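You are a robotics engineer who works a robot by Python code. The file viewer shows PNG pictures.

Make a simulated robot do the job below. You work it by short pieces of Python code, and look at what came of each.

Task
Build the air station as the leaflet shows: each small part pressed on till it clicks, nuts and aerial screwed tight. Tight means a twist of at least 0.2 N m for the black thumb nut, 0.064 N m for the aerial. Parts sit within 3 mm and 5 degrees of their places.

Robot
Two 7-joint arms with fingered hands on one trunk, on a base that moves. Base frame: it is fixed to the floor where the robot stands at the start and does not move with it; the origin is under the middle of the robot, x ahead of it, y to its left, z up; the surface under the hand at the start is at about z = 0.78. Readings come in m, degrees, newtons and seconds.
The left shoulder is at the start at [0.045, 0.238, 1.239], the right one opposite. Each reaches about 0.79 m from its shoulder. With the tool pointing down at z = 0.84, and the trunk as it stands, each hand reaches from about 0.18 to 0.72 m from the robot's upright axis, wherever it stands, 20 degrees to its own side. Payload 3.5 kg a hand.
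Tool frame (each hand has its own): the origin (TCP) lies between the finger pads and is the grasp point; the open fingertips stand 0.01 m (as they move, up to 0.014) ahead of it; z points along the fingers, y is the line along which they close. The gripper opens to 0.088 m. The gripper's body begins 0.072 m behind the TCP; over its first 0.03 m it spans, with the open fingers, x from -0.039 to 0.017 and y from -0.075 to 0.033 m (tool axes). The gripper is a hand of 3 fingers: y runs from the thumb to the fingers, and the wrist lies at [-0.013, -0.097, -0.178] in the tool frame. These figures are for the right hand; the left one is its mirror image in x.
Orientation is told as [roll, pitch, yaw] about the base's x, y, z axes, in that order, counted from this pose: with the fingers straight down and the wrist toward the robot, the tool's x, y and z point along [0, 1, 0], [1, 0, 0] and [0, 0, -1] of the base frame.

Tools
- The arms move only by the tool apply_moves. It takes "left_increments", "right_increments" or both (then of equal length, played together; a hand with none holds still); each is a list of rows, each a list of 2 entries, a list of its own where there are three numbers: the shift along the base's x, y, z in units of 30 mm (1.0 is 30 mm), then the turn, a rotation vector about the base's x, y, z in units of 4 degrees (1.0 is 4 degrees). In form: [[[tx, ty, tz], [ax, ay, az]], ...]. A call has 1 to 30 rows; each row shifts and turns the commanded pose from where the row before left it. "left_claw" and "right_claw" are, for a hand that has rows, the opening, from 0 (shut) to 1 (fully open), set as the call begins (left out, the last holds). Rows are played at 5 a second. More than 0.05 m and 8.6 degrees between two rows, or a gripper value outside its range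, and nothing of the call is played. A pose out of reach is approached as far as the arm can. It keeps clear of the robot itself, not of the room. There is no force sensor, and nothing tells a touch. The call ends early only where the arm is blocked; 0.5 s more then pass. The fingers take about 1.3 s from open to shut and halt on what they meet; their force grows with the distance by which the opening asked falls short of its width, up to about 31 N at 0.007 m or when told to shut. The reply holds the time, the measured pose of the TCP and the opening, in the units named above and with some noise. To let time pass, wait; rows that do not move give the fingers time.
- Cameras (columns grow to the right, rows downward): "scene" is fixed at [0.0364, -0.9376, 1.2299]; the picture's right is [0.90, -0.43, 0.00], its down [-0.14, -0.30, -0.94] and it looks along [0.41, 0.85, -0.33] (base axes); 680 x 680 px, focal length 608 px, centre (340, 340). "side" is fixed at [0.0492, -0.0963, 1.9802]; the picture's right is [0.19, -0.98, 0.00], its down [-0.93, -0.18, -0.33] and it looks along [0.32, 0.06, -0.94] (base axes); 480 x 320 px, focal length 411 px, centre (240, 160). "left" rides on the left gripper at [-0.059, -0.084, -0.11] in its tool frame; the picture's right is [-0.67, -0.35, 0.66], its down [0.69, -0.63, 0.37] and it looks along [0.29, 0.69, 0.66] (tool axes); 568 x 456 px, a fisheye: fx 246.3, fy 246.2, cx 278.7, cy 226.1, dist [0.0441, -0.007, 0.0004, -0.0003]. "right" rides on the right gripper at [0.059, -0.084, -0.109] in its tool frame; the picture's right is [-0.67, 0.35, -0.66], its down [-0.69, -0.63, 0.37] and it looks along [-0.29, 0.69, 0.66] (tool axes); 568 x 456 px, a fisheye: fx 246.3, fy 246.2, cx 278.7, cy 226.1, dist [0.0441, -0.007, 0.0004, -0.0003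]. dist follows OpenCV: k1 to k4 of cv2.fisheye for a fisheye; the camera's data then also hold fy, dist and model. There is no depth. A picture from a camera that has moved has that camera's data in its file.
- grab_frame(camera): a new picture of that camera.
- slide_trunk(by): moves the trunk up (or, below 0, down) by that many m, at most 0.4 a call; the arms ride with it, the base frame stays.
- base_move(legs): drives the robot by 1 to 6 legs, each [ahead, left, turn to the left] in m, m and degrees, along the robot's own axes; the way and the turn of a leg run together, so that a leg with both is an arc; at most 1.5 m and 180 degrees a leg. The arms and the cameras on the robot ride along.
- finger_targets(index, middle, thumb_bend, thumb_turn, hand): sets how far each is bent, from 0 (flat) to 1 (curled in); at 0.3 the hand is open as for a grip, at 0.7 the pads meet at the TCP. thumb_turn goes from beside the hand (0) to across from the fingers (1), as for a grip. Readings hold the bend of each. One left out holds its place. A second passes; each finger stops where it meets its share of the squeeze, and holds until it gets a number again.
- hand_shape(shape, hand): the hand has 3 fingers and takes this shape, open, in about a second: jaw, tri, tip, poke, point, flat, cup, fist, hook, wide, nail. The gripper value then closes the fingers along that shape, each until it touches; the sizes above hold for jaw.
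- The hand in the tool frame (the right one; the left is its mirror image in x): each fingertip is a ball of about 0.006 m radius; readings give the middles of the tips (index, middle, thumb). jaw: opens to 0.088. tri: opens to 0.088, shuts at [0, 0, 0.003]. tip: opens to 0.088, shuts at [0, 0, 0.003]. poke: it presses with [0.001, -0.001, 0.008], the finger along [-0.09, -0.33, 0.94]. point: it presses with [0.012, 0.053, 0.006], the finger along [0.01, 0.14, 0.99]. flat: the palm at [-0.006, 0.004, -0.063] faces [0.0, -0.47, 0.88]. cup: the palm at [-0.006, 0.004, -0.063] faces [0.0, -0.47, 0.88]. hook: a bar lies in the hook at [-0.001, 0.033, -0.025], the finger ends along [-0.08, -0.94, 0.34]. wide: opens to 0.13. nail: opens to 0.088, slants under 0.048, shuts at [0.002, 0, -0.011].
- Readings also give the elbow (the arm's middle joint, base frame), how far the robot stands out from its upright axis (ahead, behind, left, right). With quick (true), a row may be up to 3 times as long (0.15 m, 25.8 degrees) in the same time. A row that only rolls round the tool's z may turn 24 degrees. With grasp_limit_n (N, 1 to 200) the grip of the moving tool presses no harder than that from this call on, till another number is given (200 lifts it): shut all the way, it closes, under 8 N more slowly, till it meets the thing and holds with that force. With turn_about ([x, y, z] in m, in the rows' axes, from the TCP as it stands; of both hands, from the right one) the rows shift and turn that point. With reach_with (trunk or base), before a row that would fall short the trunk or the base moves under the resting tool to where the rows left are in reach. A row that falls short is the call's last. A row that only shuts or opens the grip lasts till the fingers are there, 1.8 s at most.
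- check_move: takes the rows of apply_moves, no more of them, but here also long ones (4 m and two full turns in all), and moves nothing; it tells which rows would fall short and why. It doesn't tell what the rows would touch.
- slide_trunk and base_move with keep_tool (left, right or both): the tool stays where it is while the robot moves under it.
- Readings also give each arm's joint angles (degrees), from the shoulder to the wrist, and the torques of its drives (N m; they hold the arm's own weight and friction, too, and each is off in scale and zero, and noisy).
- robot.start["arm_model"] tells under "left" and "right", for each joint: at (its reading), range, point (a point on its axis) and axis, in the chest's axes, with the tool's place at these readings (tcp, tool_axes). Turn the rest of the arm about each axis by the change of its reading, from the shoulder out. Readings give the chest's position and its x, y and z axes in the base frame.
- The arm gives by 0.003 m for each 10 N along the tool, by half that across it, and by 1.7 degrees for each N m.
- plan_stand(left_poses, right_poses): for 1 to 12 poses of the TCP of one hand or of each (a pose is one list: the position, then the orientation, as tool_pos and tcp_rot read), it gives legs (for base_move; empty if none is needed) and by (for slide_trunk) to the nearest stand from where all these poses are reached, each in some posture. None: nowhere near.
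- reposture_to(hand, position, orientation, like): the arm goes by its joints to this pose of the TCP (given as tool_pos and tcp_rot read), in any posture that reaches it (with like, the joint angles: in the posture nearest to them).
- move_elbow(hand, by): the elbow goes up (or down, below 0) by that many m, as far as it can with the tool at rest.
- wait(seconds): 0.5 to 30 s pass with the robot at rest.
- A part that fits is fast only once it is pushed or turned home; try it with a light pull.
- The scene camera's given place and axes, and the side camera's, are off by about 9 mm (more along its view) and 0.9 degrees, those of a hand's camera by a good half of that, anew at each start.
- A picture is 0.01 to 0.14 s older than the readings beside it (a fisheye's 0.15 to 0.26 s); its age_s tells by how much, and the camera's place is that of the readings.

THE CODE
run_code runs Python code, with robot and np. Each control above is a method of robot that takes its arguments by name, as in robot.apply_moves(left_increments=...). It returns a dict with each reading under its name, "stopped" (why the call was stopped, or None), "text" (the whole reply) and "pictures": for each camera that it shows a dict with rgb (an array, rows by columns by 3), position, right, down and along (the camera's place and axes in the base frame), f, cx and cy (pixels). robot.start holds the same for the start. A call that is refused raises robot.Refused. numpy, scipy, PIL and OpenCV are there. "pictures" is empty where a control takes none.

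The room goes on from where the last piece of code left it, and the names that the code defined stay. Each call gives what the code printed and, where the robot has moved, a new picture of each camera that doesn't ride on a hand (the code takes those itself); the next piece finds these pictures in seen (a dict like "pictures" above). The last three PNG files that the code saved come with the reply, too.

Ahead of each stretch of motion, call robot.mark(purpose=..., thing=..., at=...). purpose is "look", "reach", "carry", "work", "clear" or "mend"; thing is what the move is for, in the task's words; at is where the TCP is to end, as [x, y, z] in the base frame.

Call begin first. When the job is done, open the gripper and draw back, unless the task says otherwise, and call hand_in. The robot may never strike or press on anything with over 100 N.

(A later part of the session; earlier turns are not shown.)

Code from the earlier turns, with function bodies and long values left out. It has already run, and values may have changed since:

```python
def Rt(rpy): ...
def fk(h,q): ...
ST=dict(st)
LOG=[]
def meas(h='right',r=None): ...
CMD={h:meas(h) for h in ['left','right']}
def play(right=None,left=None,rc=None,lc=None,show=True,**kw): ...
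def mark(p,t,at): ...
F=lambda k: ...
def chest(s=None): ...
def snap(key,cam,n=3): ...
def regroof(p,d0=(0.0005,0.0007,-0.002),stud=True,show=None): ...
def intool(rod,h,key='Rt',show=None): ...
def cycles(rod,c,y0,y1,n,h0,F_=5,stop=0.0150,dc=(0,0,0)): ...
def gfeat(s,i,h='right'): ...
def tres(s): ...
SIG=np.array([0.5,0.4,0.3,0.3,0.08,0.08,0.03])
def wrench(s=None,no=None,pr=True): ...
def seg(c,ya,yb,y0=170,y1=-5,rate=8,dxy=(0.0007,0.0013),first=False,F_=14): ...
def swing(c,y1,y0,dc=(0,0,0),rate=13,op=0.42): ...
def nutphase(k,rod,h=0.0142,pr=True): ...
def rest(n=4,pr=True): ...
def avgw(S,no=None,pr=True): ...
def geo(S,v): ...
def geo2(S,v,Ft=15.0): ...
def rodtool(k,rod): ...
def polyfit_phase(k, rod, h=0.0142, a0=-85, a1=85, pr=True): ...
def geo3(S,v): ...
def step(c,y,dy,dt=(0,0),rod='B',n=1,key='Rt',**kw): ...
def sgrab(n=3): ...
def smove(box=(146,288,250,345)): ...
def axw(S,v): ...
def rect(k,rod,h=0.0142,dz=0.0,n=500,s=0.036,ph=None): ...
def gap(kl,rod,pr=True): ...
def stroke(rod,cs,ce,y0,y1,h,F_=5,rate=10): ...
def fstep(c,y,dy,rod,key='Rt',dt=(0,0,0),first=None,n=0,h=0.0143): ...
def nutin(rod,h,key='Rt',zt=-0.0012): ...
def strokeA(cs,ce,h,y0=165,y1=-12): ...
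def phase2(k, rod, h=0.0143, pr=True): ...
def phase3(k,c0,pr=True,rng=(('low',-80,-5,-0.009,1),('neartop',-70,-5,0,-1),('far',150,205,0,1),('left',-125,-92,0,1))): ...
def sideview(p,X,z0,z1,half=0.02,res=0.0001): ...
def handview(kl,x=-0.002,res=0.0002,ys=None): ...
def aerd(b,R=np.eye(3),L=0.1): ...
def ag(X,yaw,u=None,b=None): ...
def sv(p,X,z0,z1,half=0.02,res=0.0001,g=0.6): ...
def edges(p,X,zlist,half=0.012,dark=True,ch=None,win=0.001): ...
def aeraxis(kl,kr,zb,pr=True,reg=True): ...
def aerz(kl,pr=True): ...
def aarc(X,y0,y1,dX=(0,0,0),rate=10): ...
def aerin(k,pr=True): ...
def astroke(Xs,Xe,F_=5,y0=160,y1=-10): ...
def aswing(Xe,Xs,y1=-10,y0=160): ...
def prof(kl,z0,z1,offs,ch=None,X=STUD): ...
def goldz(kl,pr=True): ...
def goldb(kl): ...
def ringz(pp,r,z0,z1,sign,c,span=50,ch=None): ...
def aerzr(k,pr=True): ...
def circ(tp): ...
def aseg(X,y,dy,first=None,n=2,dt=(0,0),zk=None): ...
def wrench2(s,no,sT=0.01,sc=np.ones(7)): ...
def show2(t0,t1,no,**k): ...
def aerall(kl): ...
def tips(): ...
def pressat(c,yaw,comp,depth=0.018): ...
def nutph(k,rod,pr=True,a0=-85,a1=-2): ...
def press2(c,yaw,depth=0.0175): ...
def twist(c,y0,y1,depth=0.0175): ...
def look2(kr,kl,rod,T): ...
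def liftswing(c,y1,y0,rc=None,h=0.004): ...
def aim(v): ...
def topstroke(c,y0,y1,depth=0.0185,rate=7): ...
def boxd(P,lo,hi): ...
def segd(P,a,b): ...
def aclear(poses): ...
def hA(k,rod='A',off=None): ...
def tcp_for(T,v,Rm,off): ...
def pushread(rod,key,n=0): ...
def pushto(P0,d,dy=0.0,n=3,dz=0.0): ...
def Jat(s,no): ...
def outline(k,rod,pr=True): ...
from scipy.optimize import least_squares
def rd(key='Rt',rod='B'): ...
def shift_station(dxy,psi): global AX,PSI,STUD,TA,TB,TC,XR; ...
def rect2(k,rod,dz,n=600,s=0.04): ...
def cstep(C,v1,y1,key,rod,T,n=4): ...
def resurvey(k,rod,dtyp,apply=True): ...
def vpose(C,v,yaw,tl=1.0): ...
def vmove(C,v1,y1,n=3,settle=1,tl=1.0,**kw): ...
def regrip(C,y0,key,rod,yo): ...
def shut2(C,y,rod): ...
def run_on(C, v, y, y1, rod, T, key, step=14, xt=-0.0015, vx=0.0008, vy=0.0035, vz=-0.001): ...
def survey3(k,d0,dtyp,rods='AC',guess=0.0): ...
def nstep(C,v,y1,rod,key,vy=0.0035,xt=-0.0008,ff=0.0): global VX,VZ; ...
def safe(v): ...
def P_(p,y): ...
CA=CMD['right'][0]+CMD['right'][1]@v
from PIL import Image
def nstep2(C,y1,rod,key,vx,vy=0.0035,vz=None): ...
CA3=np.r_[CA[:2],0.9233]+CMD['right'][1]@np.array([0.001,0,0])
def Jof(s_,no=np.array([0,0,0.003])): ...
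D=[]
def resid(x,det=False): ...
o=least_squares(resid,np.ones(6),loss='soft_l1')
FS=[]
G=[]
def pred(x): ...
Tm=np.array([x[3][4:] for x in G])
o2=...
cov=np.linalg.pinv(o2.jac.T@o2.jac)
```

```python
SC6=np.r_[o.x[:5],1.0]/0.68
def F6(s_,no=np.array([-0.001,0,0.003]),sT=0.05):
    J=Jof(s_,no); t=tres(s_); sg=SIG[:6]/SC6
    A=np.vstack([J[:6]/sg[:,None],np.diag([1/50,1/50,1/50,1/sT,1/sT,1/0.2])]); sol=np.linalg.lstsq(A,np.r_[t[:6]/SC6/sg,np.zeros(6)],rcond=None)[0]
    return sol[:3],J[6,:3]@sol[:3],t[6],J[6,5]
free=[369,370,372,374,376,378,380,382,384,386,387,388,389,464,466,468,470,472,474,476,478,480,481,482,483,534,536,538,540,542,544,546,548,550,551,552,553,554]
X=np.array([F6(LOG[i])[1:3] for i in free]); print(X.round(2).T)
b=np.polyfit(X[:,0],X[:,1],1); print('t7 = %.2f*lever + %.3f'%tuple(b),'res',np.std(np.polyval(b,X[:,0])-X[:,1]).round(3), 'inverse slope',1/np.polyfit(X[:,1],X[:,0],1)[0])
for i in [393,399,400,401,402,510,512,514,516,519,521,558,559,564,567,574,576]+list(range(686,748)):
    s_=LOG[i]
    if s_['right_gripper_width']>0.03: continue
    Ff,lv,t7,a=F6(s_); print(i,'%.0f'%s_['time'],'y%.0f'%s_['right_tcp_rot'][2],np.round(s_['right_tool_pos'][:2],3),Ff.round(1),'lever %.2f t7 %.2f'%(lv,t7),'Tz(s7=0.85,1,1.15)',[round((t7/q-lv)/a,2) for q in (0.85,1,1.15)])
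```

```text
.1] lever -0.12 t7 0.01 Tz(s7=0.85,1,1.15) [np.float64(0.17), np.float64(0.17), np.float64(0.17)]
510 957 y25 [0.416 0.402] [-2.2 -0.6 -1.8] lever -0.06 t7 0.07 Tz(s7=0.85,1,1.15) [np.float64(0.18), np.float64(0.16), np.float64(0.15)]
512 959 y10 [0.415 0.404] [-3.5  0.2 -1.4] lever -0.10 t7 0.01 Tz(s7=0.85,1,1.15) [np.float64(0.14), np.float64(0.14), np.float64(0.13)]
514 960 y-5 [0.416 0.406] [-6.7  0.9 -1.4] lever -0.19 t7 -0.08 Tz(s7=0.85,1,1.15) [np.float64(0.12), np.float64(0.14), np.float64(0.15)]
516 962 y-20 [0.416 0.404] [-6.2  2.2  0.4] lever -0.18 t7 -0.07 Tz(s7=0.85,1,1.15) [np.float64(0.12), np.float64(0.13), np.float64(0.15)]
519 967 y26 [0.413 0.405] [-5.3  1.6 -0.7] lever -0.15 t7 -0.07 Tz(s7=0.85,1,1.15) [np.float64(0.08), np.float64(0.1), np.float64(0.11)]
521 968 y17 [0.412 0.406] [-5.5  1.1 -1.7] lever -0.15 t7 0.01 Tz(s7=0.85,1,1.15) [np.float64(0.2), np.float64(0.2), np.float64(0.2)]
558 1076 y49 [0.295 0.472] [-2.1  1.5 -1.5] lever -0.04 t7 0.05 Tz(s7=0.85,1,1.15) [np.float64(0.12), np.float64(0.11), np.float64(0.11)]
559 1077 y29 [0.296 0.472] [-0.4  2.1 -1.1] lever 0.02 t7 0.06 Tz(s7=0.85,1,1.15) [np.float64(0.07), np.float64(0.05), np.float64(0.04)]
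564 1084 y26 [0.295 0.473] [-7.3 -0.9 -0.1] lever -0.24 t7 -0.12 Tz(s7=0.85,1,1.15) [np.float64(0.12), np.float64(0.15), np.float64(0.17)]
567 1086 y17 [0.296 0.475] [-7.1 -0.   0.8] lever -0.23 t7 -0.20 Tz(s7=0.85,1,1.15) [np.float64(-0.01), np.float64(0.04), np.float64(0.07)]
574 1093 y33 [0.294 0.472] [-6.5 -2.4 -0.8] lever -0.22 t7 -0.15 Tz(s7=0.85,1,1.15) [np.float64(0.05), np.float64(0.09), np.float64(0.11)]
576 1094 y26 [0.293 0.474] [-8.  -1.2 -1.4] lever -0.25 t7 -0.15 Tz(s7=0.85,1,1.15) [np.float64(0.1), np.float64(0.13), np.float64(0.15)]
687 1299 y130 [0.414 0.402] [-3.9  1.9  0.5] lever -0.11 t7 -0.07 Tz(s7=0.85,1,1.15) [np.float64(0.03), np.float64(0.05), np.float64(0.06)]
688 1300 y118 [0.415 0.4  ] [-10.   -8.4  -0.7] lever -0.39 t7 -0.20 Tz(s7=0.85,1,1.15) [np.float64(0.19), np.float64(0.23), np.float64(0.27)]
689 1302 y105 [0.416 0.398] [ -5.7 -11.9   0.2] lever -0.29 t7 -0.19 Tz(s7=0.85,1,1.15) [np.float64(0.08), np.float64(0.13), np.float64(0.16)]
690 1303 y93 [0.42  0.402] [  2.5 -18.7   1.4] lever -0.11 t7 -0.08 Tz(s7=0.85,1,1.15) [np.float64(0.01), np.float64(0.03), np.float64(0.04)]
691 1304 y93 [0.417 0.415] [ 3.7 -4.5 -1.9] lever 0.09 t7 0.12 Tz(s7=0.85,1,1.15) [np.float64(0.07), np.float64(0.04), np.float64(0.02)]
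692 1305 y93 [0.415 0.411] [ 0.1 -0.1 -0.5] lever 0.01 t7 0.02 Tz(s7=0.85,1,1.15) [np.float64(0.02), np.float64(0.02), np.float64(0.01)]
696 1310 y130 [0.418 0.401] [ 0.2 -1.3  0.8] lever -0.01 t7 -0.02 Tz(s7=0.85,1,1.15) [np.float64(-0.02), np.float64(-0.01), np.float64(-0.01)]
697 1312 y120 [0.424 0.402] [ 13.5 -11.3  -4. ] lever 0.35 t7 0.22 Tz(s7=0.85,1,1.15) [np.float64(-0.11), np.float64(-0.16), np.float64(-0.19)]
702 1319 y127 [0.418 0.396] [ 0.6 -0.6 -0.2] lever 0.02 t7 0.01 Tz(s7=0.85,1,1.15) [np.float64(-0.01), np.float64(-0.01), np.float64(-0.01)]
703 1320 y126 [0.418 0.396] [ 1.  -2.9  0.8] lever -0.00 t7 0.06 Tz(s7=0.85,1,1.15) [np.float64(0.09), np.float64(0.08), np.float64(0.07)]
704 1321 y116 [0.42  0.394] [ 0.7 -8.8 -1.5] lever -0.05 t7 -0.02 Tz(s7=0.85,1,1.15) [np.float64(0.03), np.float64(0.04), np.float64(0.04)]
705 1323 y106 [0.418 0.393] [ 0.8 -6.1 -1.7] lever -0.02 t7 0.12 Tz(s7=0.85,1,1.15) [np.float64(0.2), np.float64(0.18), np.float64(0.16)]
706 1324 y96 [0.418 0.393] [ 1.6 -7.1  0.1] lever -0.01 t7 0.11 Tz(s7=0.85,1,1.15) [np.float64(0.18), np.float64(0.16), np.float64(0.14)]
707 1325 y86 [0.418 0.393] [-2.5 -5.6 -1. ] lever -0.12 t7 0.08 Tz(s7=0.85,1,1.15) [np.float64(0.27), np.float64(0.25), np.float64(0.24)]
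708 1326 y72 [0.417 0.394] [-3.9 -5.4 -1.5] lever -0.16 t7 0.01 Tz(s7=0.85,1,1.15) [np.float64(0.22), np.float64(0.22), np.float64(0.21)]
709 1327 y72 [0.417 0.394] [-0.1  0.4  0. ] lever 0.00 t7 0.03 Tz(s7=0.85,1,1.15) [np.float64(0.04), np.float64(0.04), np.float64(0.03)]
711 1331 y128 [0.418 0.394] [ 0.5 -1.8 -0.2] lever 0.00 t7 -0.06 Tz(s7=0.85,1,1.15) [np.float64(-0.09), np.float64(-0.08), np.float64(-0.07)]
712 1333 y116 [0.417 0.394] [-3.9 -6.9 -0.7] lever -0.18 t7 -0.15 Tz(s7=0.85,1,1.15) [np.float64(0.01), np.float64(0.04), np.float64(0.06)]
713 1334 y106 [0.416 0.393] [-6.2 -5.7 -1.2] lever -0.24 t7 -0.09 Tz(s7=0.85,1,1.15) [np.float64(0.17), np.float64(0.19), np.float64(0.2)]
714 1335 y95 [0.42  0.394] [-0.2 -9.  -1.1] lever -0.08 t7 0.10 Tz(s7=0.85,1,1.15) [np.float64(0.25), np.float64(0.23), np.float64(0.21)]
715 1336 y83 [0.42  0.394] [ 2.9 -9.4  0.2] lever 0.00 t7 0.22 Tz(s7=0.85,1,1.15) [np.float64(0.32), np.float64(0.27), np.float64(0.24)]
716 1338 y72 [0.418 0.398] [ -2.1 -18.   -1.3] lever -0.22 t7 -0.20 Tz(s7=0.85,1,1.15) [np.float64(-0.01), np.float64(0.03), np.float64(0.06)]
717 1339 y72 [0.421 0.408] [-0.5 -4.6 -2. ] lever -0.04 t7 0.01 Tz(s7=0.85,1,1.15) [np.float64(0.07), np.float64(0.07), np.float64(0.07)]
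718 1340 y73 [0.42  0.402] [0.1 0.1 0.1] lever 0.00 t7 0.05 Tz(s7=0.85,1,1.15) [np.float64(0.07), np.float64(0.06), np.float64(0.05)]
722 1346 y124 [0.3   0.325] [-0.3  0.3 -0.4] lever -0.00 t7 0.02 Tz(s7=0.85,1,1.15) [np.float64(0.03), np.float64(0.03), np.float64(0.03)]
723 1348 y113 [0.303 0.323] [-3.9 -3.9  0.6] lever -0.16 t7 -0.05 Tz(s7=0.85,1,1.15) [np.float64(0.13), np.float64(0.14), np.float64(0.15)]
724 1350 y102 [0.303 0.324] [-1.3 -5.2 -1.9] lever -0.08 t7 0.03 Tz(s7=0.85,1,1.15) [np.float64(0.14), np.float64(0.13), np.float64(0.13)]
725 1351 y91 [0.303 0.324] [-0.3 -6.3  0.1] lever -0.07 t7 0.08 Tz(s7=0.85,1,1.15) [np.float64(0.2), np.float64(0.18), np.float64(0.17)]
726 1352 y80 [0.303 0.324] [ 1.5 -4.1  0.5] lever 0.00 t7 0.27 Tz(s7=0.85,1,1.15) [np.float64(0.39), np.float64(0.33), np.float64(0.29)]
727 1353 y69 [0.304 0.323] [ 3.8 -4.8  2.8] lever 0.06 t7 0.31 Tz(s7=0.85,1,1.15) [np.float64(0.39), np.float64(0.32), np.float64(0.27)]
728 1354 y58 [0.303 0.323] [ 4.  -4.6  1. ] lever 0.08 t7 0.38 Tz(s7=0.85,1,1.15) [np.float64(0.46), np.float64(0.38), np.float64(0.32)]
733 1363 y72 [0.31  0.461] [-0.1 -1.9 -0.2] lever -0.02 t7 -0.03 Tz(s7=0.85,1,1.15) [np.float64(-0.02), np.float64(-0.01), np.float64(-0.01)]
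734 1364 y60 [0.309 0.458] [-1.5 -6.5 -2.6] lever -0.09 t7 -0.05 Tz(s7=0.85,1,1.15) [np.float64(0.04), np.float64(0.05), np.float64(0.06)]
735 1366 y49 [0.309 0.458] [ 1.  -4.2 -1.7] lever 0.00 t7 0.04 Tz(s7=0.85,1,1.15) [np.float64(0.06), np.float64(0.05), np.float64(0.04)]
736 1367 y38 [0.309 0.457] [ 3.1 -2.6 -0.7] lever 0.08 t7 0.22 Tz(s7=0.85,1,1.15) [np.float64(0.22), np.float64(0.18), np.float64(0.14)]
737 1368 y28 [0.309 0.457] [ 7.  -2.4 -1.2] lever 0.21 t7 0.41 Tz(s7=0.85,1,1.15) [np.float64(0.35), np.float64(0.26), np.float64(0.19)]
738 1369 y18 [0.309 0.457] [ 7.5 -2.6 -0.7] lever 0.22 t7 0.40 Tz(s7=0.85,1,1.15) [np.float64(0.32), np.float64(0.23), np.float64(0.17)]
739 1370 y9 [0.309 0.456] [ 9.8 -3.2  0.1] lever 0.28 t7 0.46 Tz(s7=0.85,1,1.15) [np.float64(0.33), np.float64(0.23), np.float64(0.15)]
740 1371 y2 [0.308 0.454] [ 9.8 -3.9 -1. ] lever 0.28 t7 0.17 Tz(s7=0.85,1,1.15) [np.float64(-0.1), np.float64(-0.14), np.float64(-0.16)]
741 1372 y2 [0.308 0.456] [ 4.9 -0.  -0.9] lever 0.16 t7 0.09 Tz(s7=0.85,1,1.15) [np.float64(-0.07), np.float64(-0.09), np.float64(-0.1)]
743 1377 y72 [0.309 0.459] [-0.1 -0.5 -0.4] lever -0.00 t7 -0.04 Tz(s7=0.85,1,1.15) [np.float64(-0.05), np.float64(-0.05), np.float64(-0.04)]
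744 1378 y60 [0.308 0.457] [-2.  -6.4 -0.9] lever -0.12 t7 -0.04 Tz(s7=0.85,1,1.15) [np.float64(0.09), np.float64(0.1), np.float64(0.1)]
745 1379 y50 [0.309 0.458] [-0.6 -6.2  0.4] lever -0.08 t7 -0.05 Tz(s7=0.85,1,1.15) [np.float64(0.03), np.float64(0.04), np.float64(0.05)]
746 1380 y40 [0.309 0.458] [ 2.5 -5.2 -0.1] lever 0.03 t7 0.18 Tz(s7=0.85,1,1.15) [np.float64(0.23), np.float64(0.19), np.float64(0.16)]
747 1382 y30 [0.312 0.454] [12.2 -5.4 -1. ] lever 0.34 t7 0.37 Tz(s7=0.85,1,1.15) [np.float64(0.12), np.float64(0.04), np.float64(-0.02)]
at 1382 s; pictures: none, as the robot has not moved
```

```python
print(X.round(2).T); print('t7 = %.2f*lever + %.3f'%tuple(b),'res',np.std(np.polyval(b,X[:,0])-X[:,1]).round(3), 'inverse slope',1/np.polyfit(X[:,1],X[:,0],1)[0])
for i in [393,399,400,401,402,403,404,405,445,447,449]:
    s_=LOG[i]; Ff,lv,t7,a=F6(s_); print(i,'y%.0f'%s_['right_tcp_rot'][2],Ff.round(1),'lever %.2f t7 %.2f Tz %.2f'%(lv,t7,(t7-lv)/a))
```

```text
[[ 0.01  0.    0.05 -0.12 -0.05 -0.11 -0.2  -0.03 -0.13 -0.06 -0.07 -0.05 -0.06 -0.15 -0.03 -0.07  0.03 -0.04  0.07 -0.1   0.03 -0.05 -0.08 -0.11 -0.12  0.06 -0.11  0.05  0.13 -0.01 -0.01 -0.07
   0.03 -0.02  0.01  0.01  0.02  0.02]
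 [ 0.02 -0.03  0.05 -0.07 -0.04 -0.12 -0.23  0.03 -0.14  0.01 -0.04 -0.04 -0.03 -0.06 -0.08 -0.08  0.05 -0.05  0.09 -0.07  0.07 -0.1  -0.12 -0.12 -0.15  0.09 -0.1   0.07  0.16  0.06  0.1  -0.08
   0.02 -0.02 -0.01 -0.03  0.02  0.06]]
t7 = 1.06*lever + 0.013 res 0.037 inverse slope 1.3299018539574063
393 y35 [-5.5 -0.5 -0.8] lever -0.17 t7 -0.04 Tz 0.16
399 y25 [-3.7 -1.4  0.5] lever -0.13 t7 0.01 Tz 0.18
400 y20 [-4.2 -1.4  0.6] lever -0.15 t7 -0.01 Tz 0.17
401 y15 [-5.5 -3.9 -1.6] lever -0.20 t7 -0.02 Tz 0.22
402 y8 [-3.2 -3.5 -1.1] lever -0.12 t7 0.01 Tz 0.17
403 y1 [-1.7 -0.8  1.5] lever -0.07 t7 -0.06 Tz 0.01
404 y-6 [-1.5 -2.4 -0.4] lever -0.07 t7 0.06 Tz 0.16
405 y-13 [ 0.9  0.5 -2.2] lever 0.05 t7 0.17 Tz 0.15
445 y87 [-4.5 -0.9 -2.3] lever -0.13 t7 -0.04 Tz 0.12
447 y79 [-6.2 -0.2 -3.3] lever -0.17 t7 -0.10 Tz 0.09
449 y72 [-4.5  2.  -2.3] lever -0.11 t7 -0.00 Tz 0.13
at 1382 s; pictures: none, as the robot has not moved
```

```python
for i in list(range(702,748)):
    s_=LOG[i]; Ff,lv,t7,a=F6(s_)
    print(i,'y%.0f'%s_['right_tcp_rot'][2],s_['right_shape'],s_['right_bend'],(np.array(s_['right_fingertips'])*1000).round(1).tolist(),s_['right_gripper_width'],Ff.round(1),'%.2f'%((t7/1.1-lv)/a))
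print(ST['text'][:1500])
print(set(str(s_.get('right_shape')) for s_ in LOG))
```

```text
702 y127 jaw [0.63, 0.65, 0.58, 1.0] [[5.2, 12.7, 4.0], [-8.3, 11.9, 2.7], [0.6, -20.9, 3.0]] 0.0172 [ 0.6 -0.6 -0.2] -0.01
703 y126 jaw [0.64, 0.67, 0.6, 1.0] [[6.0, 12.5, 4.5], [-8.4, 8.7, 3.2], [-2.4, -18.1, 2.0]] 0.0116 [ 1.  -2.9  0.8] 0.07
704 y116 jaw [0.62, 0.66, 0.6, 1.0] [[6.2, 13.5, 4.2], [-12.3, 11.3, 2.5], [-4.2, -15.4, 2.1]] 0.0104 [ 0.7 -8.8 -1.5] 0.04
705 y106 jaw [0.63, 0.63, 0.6, 1.0] [[6.2, 12.0, 4.7], [-11.1, 11.4, 3.8], [-0.8, -16.2, 1.5]] 0.0101 [ 0.8 -6.1 -1.7] 0.16
706 y96 jaw [0.63, 0.64, 0.6, 1.0] [[6.1, 13.5, 3.5], [-11.8, 12.7, 4.1], [-0.2, -17.0, 2.3]] 0.01 [ 1.6 -7.1  0.1] 0.14
707 y86 jaw [0.63, 0.66, 0.6, 1.0] [[6.8, 11.4, 4.0], [-12.7, 10.4, 2.7], [-1.3, -15.5, 2.3]] 0.0102 [-2.5 -5.6 -1. ] 0.24
708 y72 jaw [0.64, 0.64, 0.6, 1.0] [[6.8, 11.4, 4.0], [-11.8, 12.1, 4.5], [-3.6, -16.1, 1.8]] 0.0105 [-3.9 -5.4 -1.5] 0.21
709 y72 jaw [0.6, 0.6, 0.59, 1.0] [[7.9, 16.5, 4.5], [-11.8, 16.5, 4.1], [-4.6, -20.5, 2.3]] 0.0218 [-0.1  0.4  0. ] 0.03
710 y128 jaw [0.54, 0.55, 0.54, 1.0] [[5.3, 23.8, 3.7], [-8.7, 22.3, 3.6], [0.0, -23.8, 2.5]] 0.0336 [-0.9  0.2 -0.1] 0.08
711 y128 jaw [0.63, 0.65, 0.58, 1.0] [[5.8, 12.4, 4.1], [-10.4, 11.7, 2.9], [-0.1, -20.0, 2.2]] 0.0176 [ 0.5 -1.8 -0.2] -0.07
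712 y116 jaw [0.64, 0.63, 0.6, 1.0] [[5.5, 11.4, 4.3], [-8.7, 12.1, 4.3], [-3.8, -15.7, 2.0]] 0.0131 [-3.9 -6.9 -0.7] 0.06
713 y106 jaw [0.64, 0.62, 0.6, 1.0] [[6.7, 11.9, 4.0], [-10.4, 14.2, 4.0], [-4.6, -15.9, 1.2]] 0.0123 [-6.2 -5.7 -1.2] 0.20
714 y95 jaw [0.63, 0.65, 0.6, 1.0] [[7.4, 12.9, 4.0], [-8.2, 10.8, 3.4], [-3.8, -14.8, 1.4]] 0.0124 [-0.2 -9.  -1.1] 0.22
715 y83 jaw [0.62, 0.64, 0.6, 1.0] [[5.9, 13.7, 3.7], [-8.6, 13.0, 3.6], [-3.0, -15.7, 1.2]] 0.0124 [ 2.9 -9.4  0.2] 0.25
716 y72 jaw [0.72, 0.7, 0.78, 0.95] [[3.8, 2.0, 2.7], [-8.6, 6.0, 3.0], [12.5, 13.1, -9.4]] 0.0035 [ -2.1 -18.   -1.3] 0.05
717 y72 jaw [0.73, 0.73, 0.8, 0.95] [[4.1, -4.6, 1.2], [-8.8, -3.3, 0.8], [13.2, 13.6, -8.9]] 0.0 [-0.5 -4.6 -2. ] 0.07
718 y73 jaw [0.74, 0.77, 0.8, 0.95] [[5.3, -5.9, -0.2], [-7.4, -9.7, -3.9], [13.2, 13.6, -8.9]] 0.0 [0.1 0.1 0.1] 0.05
719 y76 jaw [0.55, 0.55, 0.55, 1.0] [[5.8, 21.6, 3.1], [-9.6, 22.5, 2.9], [-0.4, -23.8, 2.2]] 0.0332 [-0.   0.   0.2] 0.00
720 y125 jaw [0.55, 0.55, 0.55, 1.0] [[5.8, 21.6, 3.1], [-9.6, 22.5, 2.9], [-0.4, -23.8, 2.2]] 0.0335 [ 0.3 -0.3 -0.4] 0.01
721 y125 jaw [0.55, 0.55, 0.55, 1.0] [[5.8, 21.6, 3.1], [-9.6, 22.5, 2.9], [-0.4, -23.8, 2.2]] 0.0335 [-0.2 -0.2 -0.4] 0.12
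722 y124 jaw [0.64, 0.65, 0.58, 1.0] [[5.5, 13.9, 2.4], [-10.1, 12.0, 2.6], [0.1, -18.4, 2.2]] 0.0195 [-0.3  0.3 -0.4] 0.03
723 y113 jaw [0.62, 0.66, 0.6, 1.0] [[6.7, 14.2, 4.6], [-13.2, 10.0, 2.8], [-2.6, -14.9, 2.2]] 0.0113 [-3.9 -3.9  0.6] 0.15
724 y102 jaw [0.62, 0.66, 0.6, 1.0] [[5.4, 15.0, 3.9], [-11.1, 11.2, 2.5], [-3.4, -15.6, 2.1]] 0.012 [-1.3 -5.2 -1.9] 0.13
725 y91 jaw [0.62, 0.66, 0.6, 1.0] [[6.1, 15.2, 4.0], [-11.1, 11.2, 2.5], [-3.1, -14.9, 1.5]] 0.0118 [-0.3 -6.3  0.1] 0.18
726 y80 jaw [0.62, 0.66, 0.6, 1.0] [[4.8, 15.6, 3.9], [-11.1, 11.2, 2.5], [-2.4, -15.4, 2.2]] 0.0118 [ 1.5 -4.1  0.5] 0.30
727 y69 jaw [0.62, 0.66, 0.6, 1.0] [[5.7, 14.0, 4.4], [-11.1, 11.2, 2.5], [-2.4, -15.4, 2.2]] 0.0118 [ 3.8 -4.8  2.8] 0.28
728 y58 jaw [0.62, 0.69, 0.6, 1.0] [[5.9, 15.2, 4.2], [-12.6, 8.4, 2.1], [-2.4, -15.4, 2.2]] 0.0111 [ 4.  -4.6  1. ] 0.34
729 y59 jaw [0.55, 0.56, 0.58, 1.0] [[5.7, 22.9, 3.8], [-13.2, 21.2, 2.7], [-1.2, -24.0, 1.7]] 0.0329 [-0.1  0.1 -0.3] 0.02
730 y59 jaw [0.55, 0.55, 0.54, 1.0] [[5.4, 22.4, 2.9], [-8.9, 22.0, 3.3], [0.3, -23.0, 2.6]] 0.0341 [0.1 1.1 1. ] -0.01
731 y72 jaw [0.55, 0.55, 0.54, 1.0] [[5.4, 22.4, 2.9], [-8.9, 22.0, 3.3], [0.3, -23.0, 2.6]] 0.0341 [ 0.1 -0.4 -0.2] -0.01
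732 y72 jaw [0.55, 0.55, 0.54, 1.0] [[5.4, 22.4, 2.9], [-8.9, 22.0, 3.3], [0.3, -23.0, 2.6]] 0.0341 [ 0.   0.2 -0.3] -0.03
733 y72 jaw [0.63, 0.66, 0.57, 1.0] [[4.7, 13.2, 4.5], [-9.7, 9.9, 4.5], [0.0, -20.3, 2.3]] 0.0173 [-0.1 -1.9 -0.2] -0.01
734 y60 jaw [0.61, 0.68, 0.6, 1.0] [[7.1, 14.6, 3.7], [-11.5, 7.6, 3.2], [-2.4, -15.7, 1.1]] 0.0102 [-1.5 -6.5 -2.6] 0.06
735 y49 jaw [0.62, 0.68, 0.6, 1.0] [[7.1, 14.6, 3.7], [-11.2, 7.9, 2.9], [-3.5, -14.9, 1.3]] 0.0089 [ 1.  -4.2 -1.7] 0.04
736 y38 jaw [0.62, 0.68, 0.6, 1.0] [[7.1, 14.6, 3.7], [-11.2, 7.9, 2.9], [-2.8, -15.6, 1.8]] 0.009 [ 3.1 -2.6 -0.7] 0.15
737 y28 jaw [0.62, 0.68, 0.6, 1.0] [[6.2, 13.7, 3.8], [-11.2, 7.9, 2.9], [-1.7, -16.1, 1.8]] 0.0089 [ 7.  -2.4 -1.2] 0.21
738 y18 jaw [0.62, 0.68, 0.6, 1.0] [[6.2, 13.7, 3.8], [-11.2, 7.9, 2.9], [-1.7, -16.1, 1.8]] 0.009 [ 7.5 -2.6 -0.7] 0.19
739 y9 jaw [0.62, 0.68, 0.6, 1.0] [[6.2, 13.7, 3.8], [-11.2, 7.9, 2.9], [-1.2, -16.5, 1.6]] 0.009 [ 9.8 -3.2  0.1] 0.18
740 y2 jaw [0.62, 0.71, 0.6, 1.0] [[6.2, 13.7, 3.8], [-9.9, 6.6, 2.2], [-5.4, -14.1, 1.3]] 0.0095 [ 9.8 -3.9 -1. ] -0.16
741 y2 jaw [0.59, 0.67, 0.6, 1.0] [[5.6, 17.1, 4.2], [-11.0, 9.8, 2.1], [-5.7, -18.3, 1.5]] 0.0193 [ 4.9 -0.  -0.9] -0.10
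742 y72 jaw [0.55, 0.55, 0.53, 1.0] [[4.6, 22.0, 2.6], [-10.4, 23.2, 3.3], [-0.3, -22.3, 1.3]] 0.0355 [-0.4 -0.9 -0.8] 0.01
743 y72 jaw [0.63, 0.65, 0.58, 1.0] [[6.6, 13.9, 2.7], [-10.3, 12.0, 2.8], [0.3, -19.5, 2.4]] 0.0196 [-0.1 -0.5 -0.4] -0.04
744 y60 jaw [0.63, 0.64, 0.6, 1.0] [[6.6, 13.9, 2.7], [-9.9, 13.3, 2.7], [-2.2, -15.9, 1.6]] 0.0151 [-2.  -6.4 -0.9] 0.10
745 y50 jaw [0.62, 0.66, 0.6, 1.0] [[6.2, 15.0, 3.6], [-10.3, 10.8, 2.9], [-2.9, -15.1, 0.8]] 0.0144 [-0.6 -6.2  0.4] 0.04
746 y40 jaw [0.62, 0.66, 0.6, 1.0] [[6.3, 14.6, 3.1], [-10.3, 10.8, 2.9], [-5.5, -15.2, 0.9]] 0.0138 [ 2.5 -5.2 -0.1] 0.17
747 y30 jaw [0.63, 0.66, 0.6, 1.0] [[5.4, 14.3, 2.5], [-7.4, 11.8, 2.6], [-1.3, -14.0, 0.4]] 0.0142 [12.2 -5.4 -1. ] -0.00
time: 1381.6
left_tool_pos: [0.4272, 0.5433, 0.8792]
left_tcp_rot: [0.0, -40.2, -75.0]
left_gripper_width: 0.0173
left_shape: jaw
left_bend: [0.62, 0.62, 0.62, 1.0]
left_fingertips: [[-0.0049, 0.015, 0.0033], [0.0096, 0.0149, 0.0033], [0.0002, -0.0159, 0.003]]
left_joint angles: [24.4, 37.4, 2.2, 85.7, 136.4, -90.2, -46.7]
left_joint torques: [6.84, 7.25, 5.52, 2.99, 0.39, 0.25, -0.1]
left_elbow: [0.1004, 0.7242, 0.9163]
right_tool_pos: [0.312, 0.454, 0.9195]
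right_tcp_rot: [-0.1, -3.2, 29.9]
right_gripper_width: 0.0142
right_shape: jaw
right_bend: [0.63, 0.66, 0.6, 1.0]
right_fingertips: [[0.0054, 0.0143, 0.0025], [-0.0074, 0.0118, 0.0026], [-0.0013, -0.014, 0.0004]]
right_joint angles: [81.0, 13.0, -70.0, 109.9, 69.5, -110.1, 111.3]
right_joint torques: [10.79, -4.9, 4.12, 5.31, 1.13, 3.59, 0.37]
right_elbow: [0.2841, 0.1164, 1.0559]
right joints allow a turn about the tool's z of: [40.0, -170.0]
trunk travel left (down, up): [-0.218, 0.236]
robot x, y, heading: [-0.0778, 0.3158, -0.3]
stands out: [0.524, 0.23, 0.484, 0.302]
chest position: [-0.0536, 0.3162, 1.1406]
chest axes: [[0.9882, -0.004, -0.1531], [0.0039, 1.0, -0.0006], [0.1531, 0.0, 0.9882]]
{'fingers', 'jaw'}
at 1382 s; pictures: none, as the robot has not moved
```

```python
def rd2(key,rod):
    snap(key,'right',n=8); v,ph=nutphase(key,rod,pr=False); Ff,lv,t7,a=F6(LOG[-1],np.r_[v[:2],0.003]); Rm=Rt(ST['right_tcp_rot'])
    try: o_=outline(key,rod,pr=False)
    except Exception: o_=np.nan
    Tz=(t7/1.1-lv)/a
    print('t%.1f yaw %.1f'%(ST['time'],ST['right_tcp_rot'][2]),'F',Ff.round(1),'TWIST %.2f'%Tz,'nut',(v*1000).round(1),'err',(Rm.T@(meas()[0]-CMD['right'][0])*1000).round(1),tips(),'ph %.1f outline %.1f'%(ph,o_)); return v,Ff,Tz,o_
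mark('reach','black thumb nut',vpose(CA,(-0.001,-0.001,-0.001),75)[0])
vmove(CA3,(0.0012,0.001,-0.0003),30.5,n=2,settle=0,rc=0.38)
vmove(CA3,(0.0,-0.001,-0.0002),75,n=8,settle=2); v,f,Tz,ph=rd2('R396','A'); outline('R396','A'); smove()
CA4=CMD['right'][0]+CMD['right'][1]@v; print(CA3,CA4)
snap('L225','left',n=3)
Image.fromarray(np.hstack([F('R396')['rgb'],F('L225')['rgb']])).resize((1704,684)).save('/tmp/a.png')
```

```text
t1385.0 yaw 74.6 F [-0.3  0.3  0.4] TWIST 0.06 nut [-0.  -0.7 -0.1] err [ 0.3 -1.2  1.8] [[4.7, 22.2, 3.0], [-9.3, 22.2, 2.9], [0.1, -23.7, 2.3]] ph 18.0 outline 16.2
R396 n 103 phase 16.2 rest [ 0.94 -0.08 13.15  9.92] rms 0.14
   station shift in scene picture, mm [0.06 0.03]
[0.3096 0.4593 0.9233] [0.3097 0.4596 0.9232]
at 1385 s; pictures: scene, side, a.png
```

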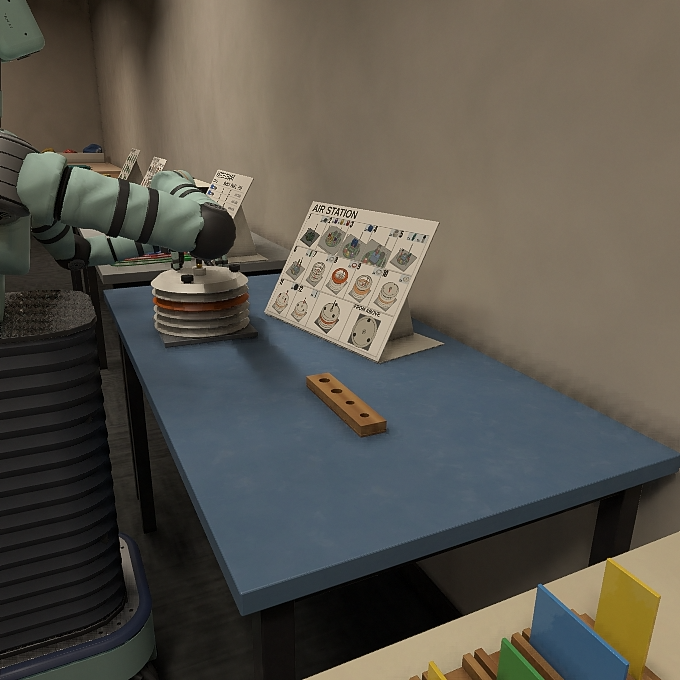

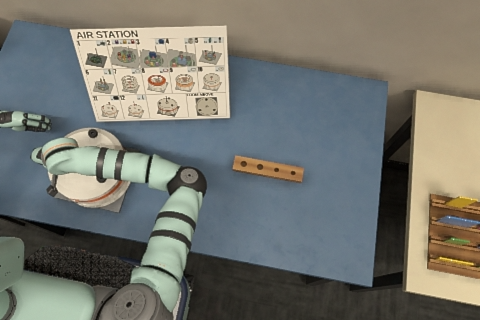

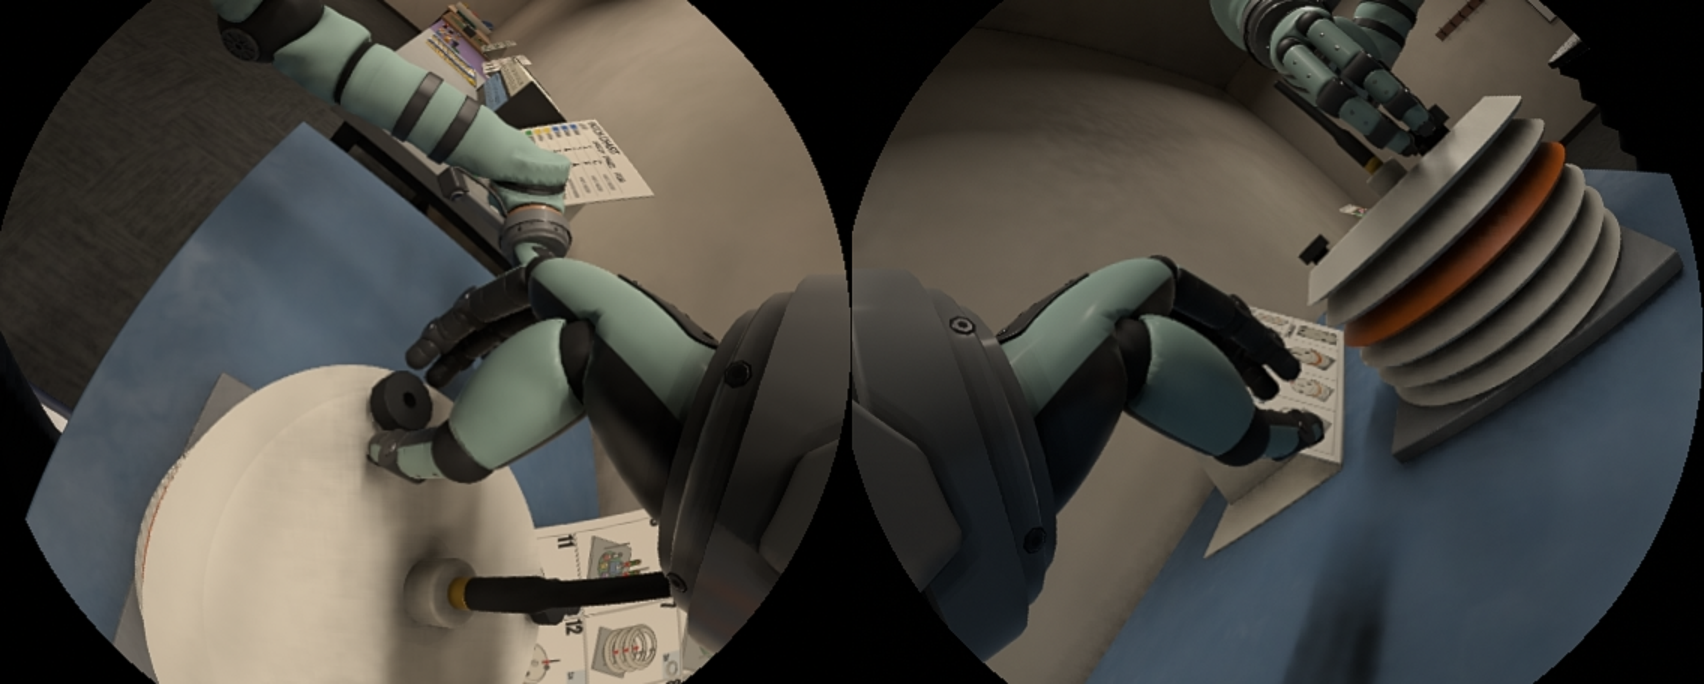

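```python
mark('work','black thumb nut',vpose(CA4,(-0.001,0,-0.0012),40)[0])
vmove(CA4,(-0.0002,-0.0012,-0.0005),75,n=2,settle=2,rc=0.0,grasp_limit_n=7)
VX,VY,VZ=-0.0008,0.0035,-0.0003
vmove(CA4,(VX,VY,VZ),63,n=5,rc=0.0,grasp_limit_n=200); v,f,Tz,ph=rd2('R397','A')
def nstep3(C,v,f,y1,rod,key,xt=-0.0013,fy=-5.5,zt=-0.0013,g=0.7,ff=0.0):
    global VX,VY,VZ
    VX=float(np.clip(VX+g*(xt-v[0])+ff,-0.004,0.003)); VY=float(np.clip(VY+0.00025*(f[1]-fy),0.002,0.006)); VZ=float(np.clip(VZ+0.5*(zt-v[2]),-0.003,0.002))
    mark('work','black thumb nut',vpose(C,(-0.001,0,-0.0012),y1)[0]); vmove(C,(VX,VY,VZ),y1,n=3); print('   cmd',np.round([VX*1000,VY*1000,VZ*1000],1)); return rd2(key,rod)
```

```text
t1388.4 yaw 63.2 F [-2.3 -4.4  0.2] TWIST 0.12 nut [-2.1  1.6 -1.2] err [2.6 0.5 2.5] [[6.0, 14.3, 3.0], [-12.2, 13.2, 2.1], [-1.9, -15.0, 1.1]] ph 20.5 outline 15.3
at 1388 s; pictures: scene, side
```

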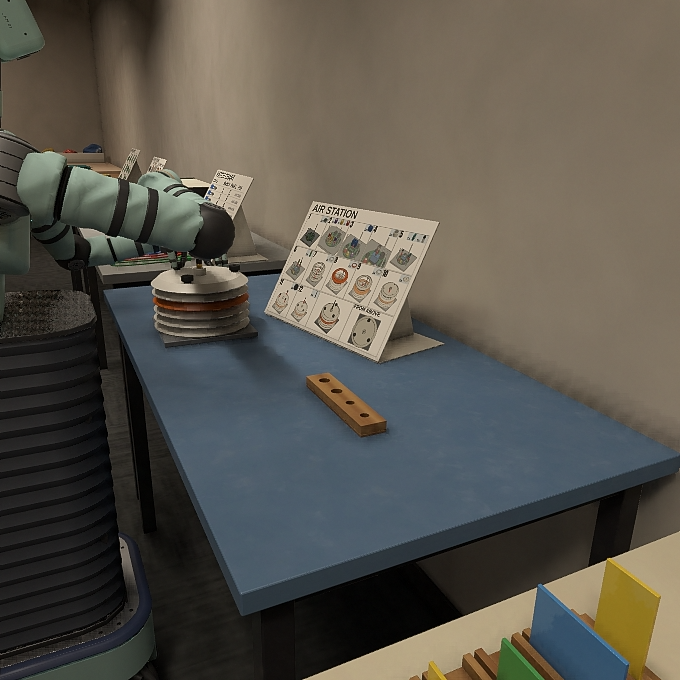

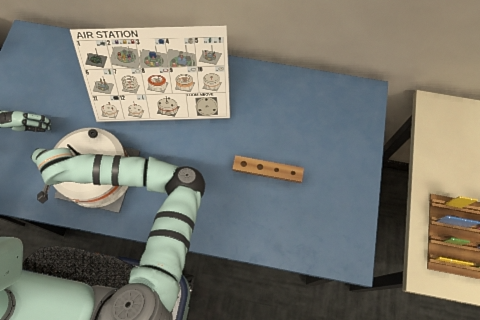

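```python
v,f,Tz,ph=nstep3(CA4,v,f,54,'A','R398',xt=-0.0017,ff=-0.0003)
def ok3(v,f): th=np.array(ST['right_fingertips'][2])-v; return th[1]<-0.012 and -0.0032<v[0]<0.0 and np.hypot(*f[:2])<10.5
if ok3(v,f): v,f,Tz,ph=nstep3(CA4,v,f,45,'A','R399',xt=-0.0017,ff=-0.0003)
smove()
```

```text
cmd [-0.8  3.8 -0.3]
t1389.2 yaw 54.3 F [-5.1 -4.9 -1.5] TWIST 0.25 nut [-3.5  2.3 -0.6] err [2.5 0.4 2.4] [[6.0, 14.3, 3.0], [-12.4, 14.7, 3.6], [-3.4, -14.1, 0.8]] ph 19.3 outline 17.9
   station shift in scene picture, mm [-0.03 -0.08]
at 1389 s; pictures: scene, side
```

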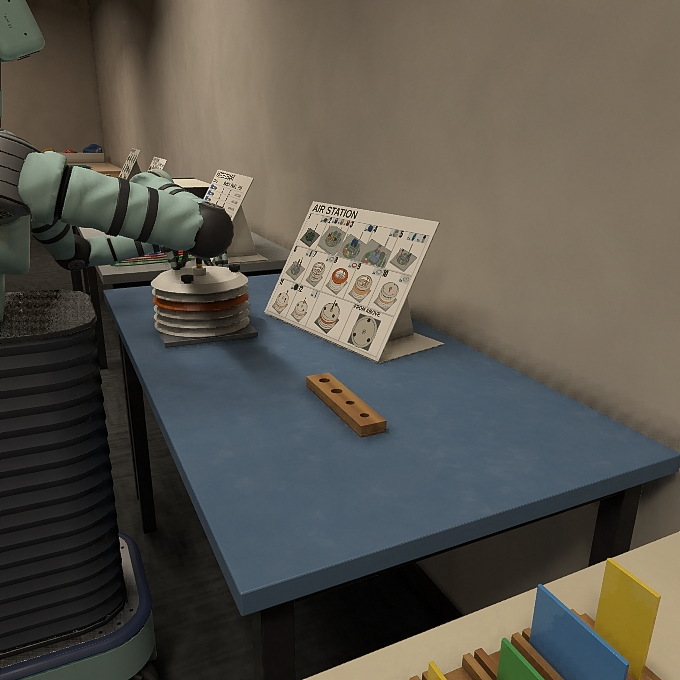

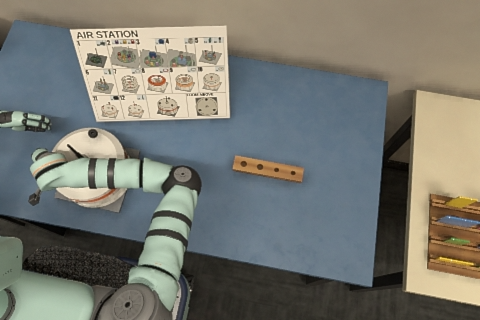

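```python
v,f,Tz,ph=nstep3(CA4,v,f,47,'A','R399',xt=-0.002,ff=0.0)
smove()
```

```text
cmd [ 0.2  3.9 -0.7]
t1390.1 yaw 47.7 F [-5.5 -6.3 -0.2] TWIST 0.31 nut [-2.7  1.8 -0.8] err [3.2 1.8 1.9] [[6.1, 12.9, 3.2], [-8.0, 14.7, 3.9], [-3.7, -14.3, 1.8]] ph 17.0 outline 15.0
   station shift in scene picture, mm [-0.08 -0.09]
at 1390 s; pictures: scene, side
```

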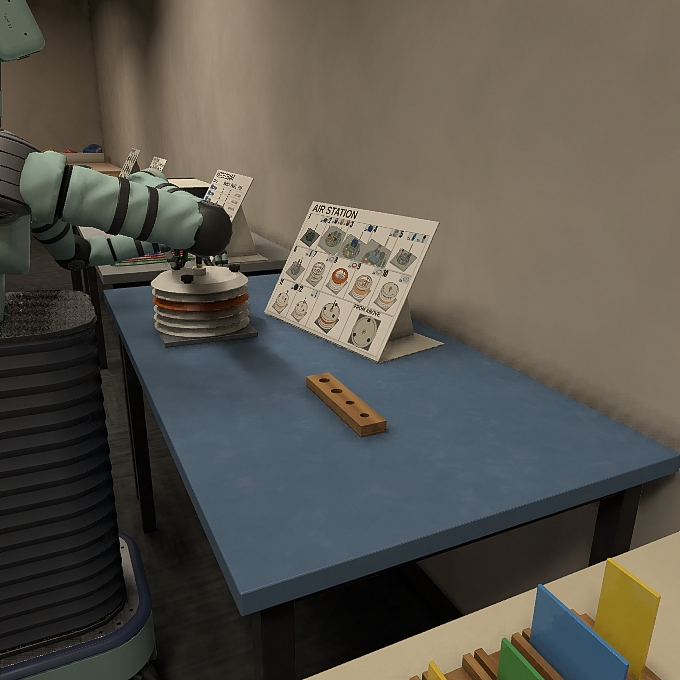

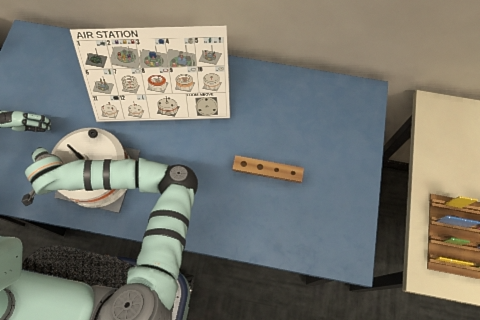

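```python
v,f,Tz,ph=nstep3(CA4,v,f,39,'A','R400',xt=-0.0022,ff=-0.0002)
smove()
```

```text
cmd [ 0.3  3.7 -0.9]
t1391.1 yaw 39.5 F [-5.3 -7.2  0.3] TWIST 0.23 nut [-2.8  1.1 -1.3] err [3.2 1.4 1.7] [[5.8, 13.7, 2.6], [-8.0, 14.7, 3.9], [-2.6, -14.6, 2.0]] ph 6.6 outline 4.1
   station shift in scene picture, mm [-0.13 -0.09]
at 1391 s; pictures: scene, side
```

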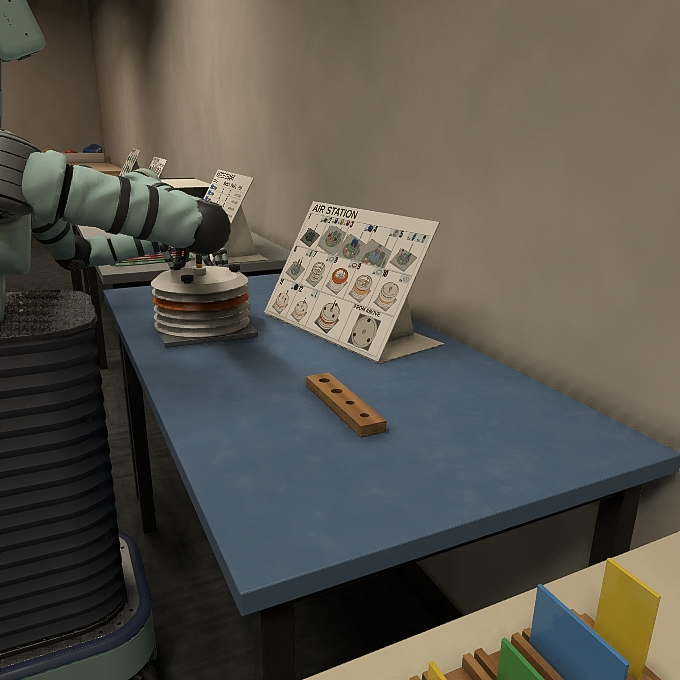

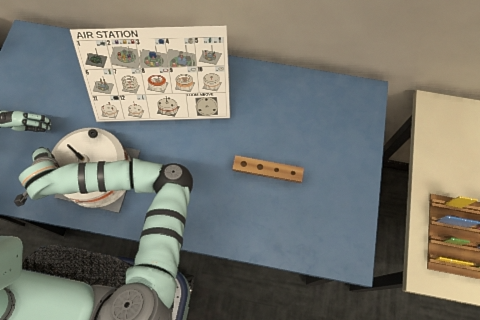

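```python
def ok3(v,f): th=np.array(ST['right_fingertips'][2])-v; return th[1]<-0.012 and -0.0036<v[0]<-0.0005 and np.hypot(*f[:2])<10.5
v,f,Tz,ph=nstep3(CA4,v,f,30,'A','R401',xt=-0.0024,ff=-0.0002)
if ok3(v,f): v,f,Tz,ph=nstep3(CA4,v,f,21,'A','R402',xt=-0.0024,ff=-0.0002)
smove()
```

```text
cmd [ 0.4  3.3 -0.9]
t1392.4 yaw 29.8 F [ -3.7 -13.2   0.1] TWIST 0.06 nut [ -4.5 -11.2  -1.9] err [1.4 2.8 1.3] [[4.1, 0.8, 1.0], [-9.0, 1.4, 3.0], [12.6, 14.3, -8.5]] ph 11.3 outline 27.0
   station shift in scene picture, mm [-3.64  1.72]
at 1392 s; pictures: scene, side
```

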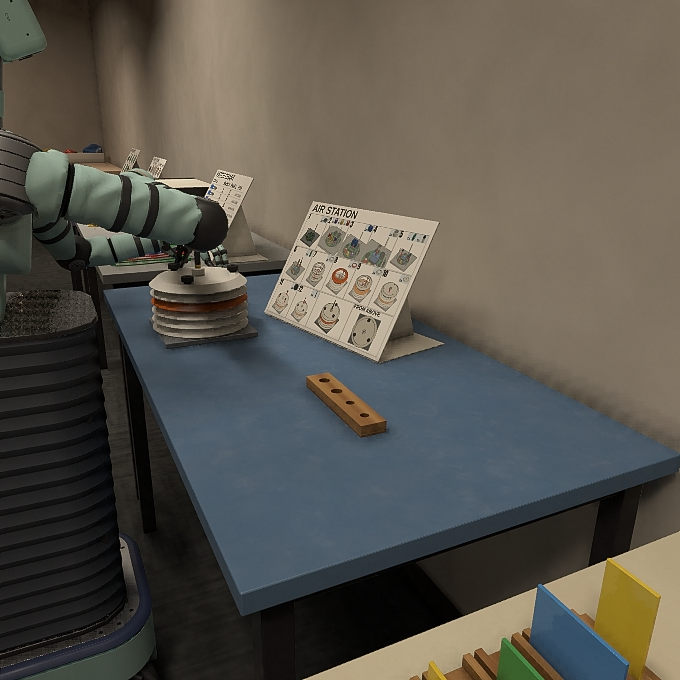

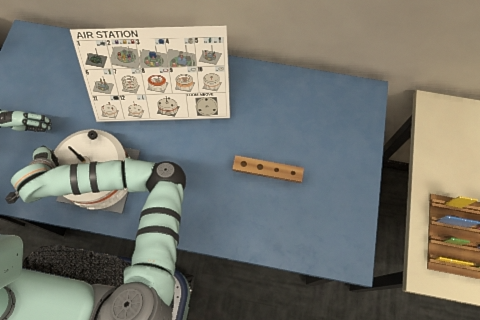

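```python
p0,R0=CMD['right']
e=p0+R0@np.array([-0.0045,-0.011,0])+[0,0,0.022]
mark('mend','black thumb nut',e)
s=[(p0+R0@np.array([0.001,0.006,0]),R0),(p0+R0@np.array([0.001,0.011,0])+[0,0,0.002],R0),(p0+R0@np.array([0.001,0.011,0])+[0,0,0.012],R0),(p0+R0@np.array([0.0,0.008,0])+[0,0,0.021],R0)]
print(aclear(s))
play(right=s+[s[-1]],show=False); print(tips(),F6(LOG[-1])[0].round(1))
s=[(e+(s[-1][0]-e)*u,R0) for u in (0.7,0.3,0.0)]
play(right=s+[s[-1]]*2,rc=0.38); print(tips(),F6(LOG[-1])[0].round(1))
snap('R403','right',n=8); smove()
Image.fromarray(F('R403')['rgb']).resize((1136,912)).save('/tmp/a.png')
for k in ('R385','R392','R396','R400'):
    print(k,regroof(F(k)))
```

```text
[36 36 36 35]
[[4.1, -2.3, 0.2], [-8.8, -10.0, -3.6], [12.6, 14.3, -8.5]] [ 0.1  0.3 -0.1]
t1395.0 right [0.2999 0.4482 0.9435] [-0.1 -3.1 29.9] err mm [ 0.1 -0.1 -0.1] w 0.0325 q [84, 15, -69, 113, 75, -113, 115] el [0.29, 0.11, 1.07]
[[5.6, 23.1, 4.4], [-8.4, 22.8, 3.3], [0.2, -24.2, 2.0]] [ 0.  -0.2 -0.6]
   station shift in scene picture, mm [-3.67  1.73]
reg mm [-0.5 -1.4 -0.1] n 72 med 0.45 | R385 [-0.0005 -0.0014 -0.0001  0.      0.      0.    ]
reg mm [ 0.5  0.2 -1.2] n 67 med 0.35 | R392 [ 0.0005  0.0002 -0.0012  0.      0.      0.    ]
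reg mm [0.9 0.8 0.1] n 73 med 0.71 | R396 [0.0009 0.0008 0.0001 0.     0.     0.    ]
reg mm [ 0.7  0.9 -1.1] n 57 med 0.31 | R400 [ 0.0007  0.0009 -0.0011  0.      0.      0.    ]
at 1395 s; pictures: scene, side, a.png
```

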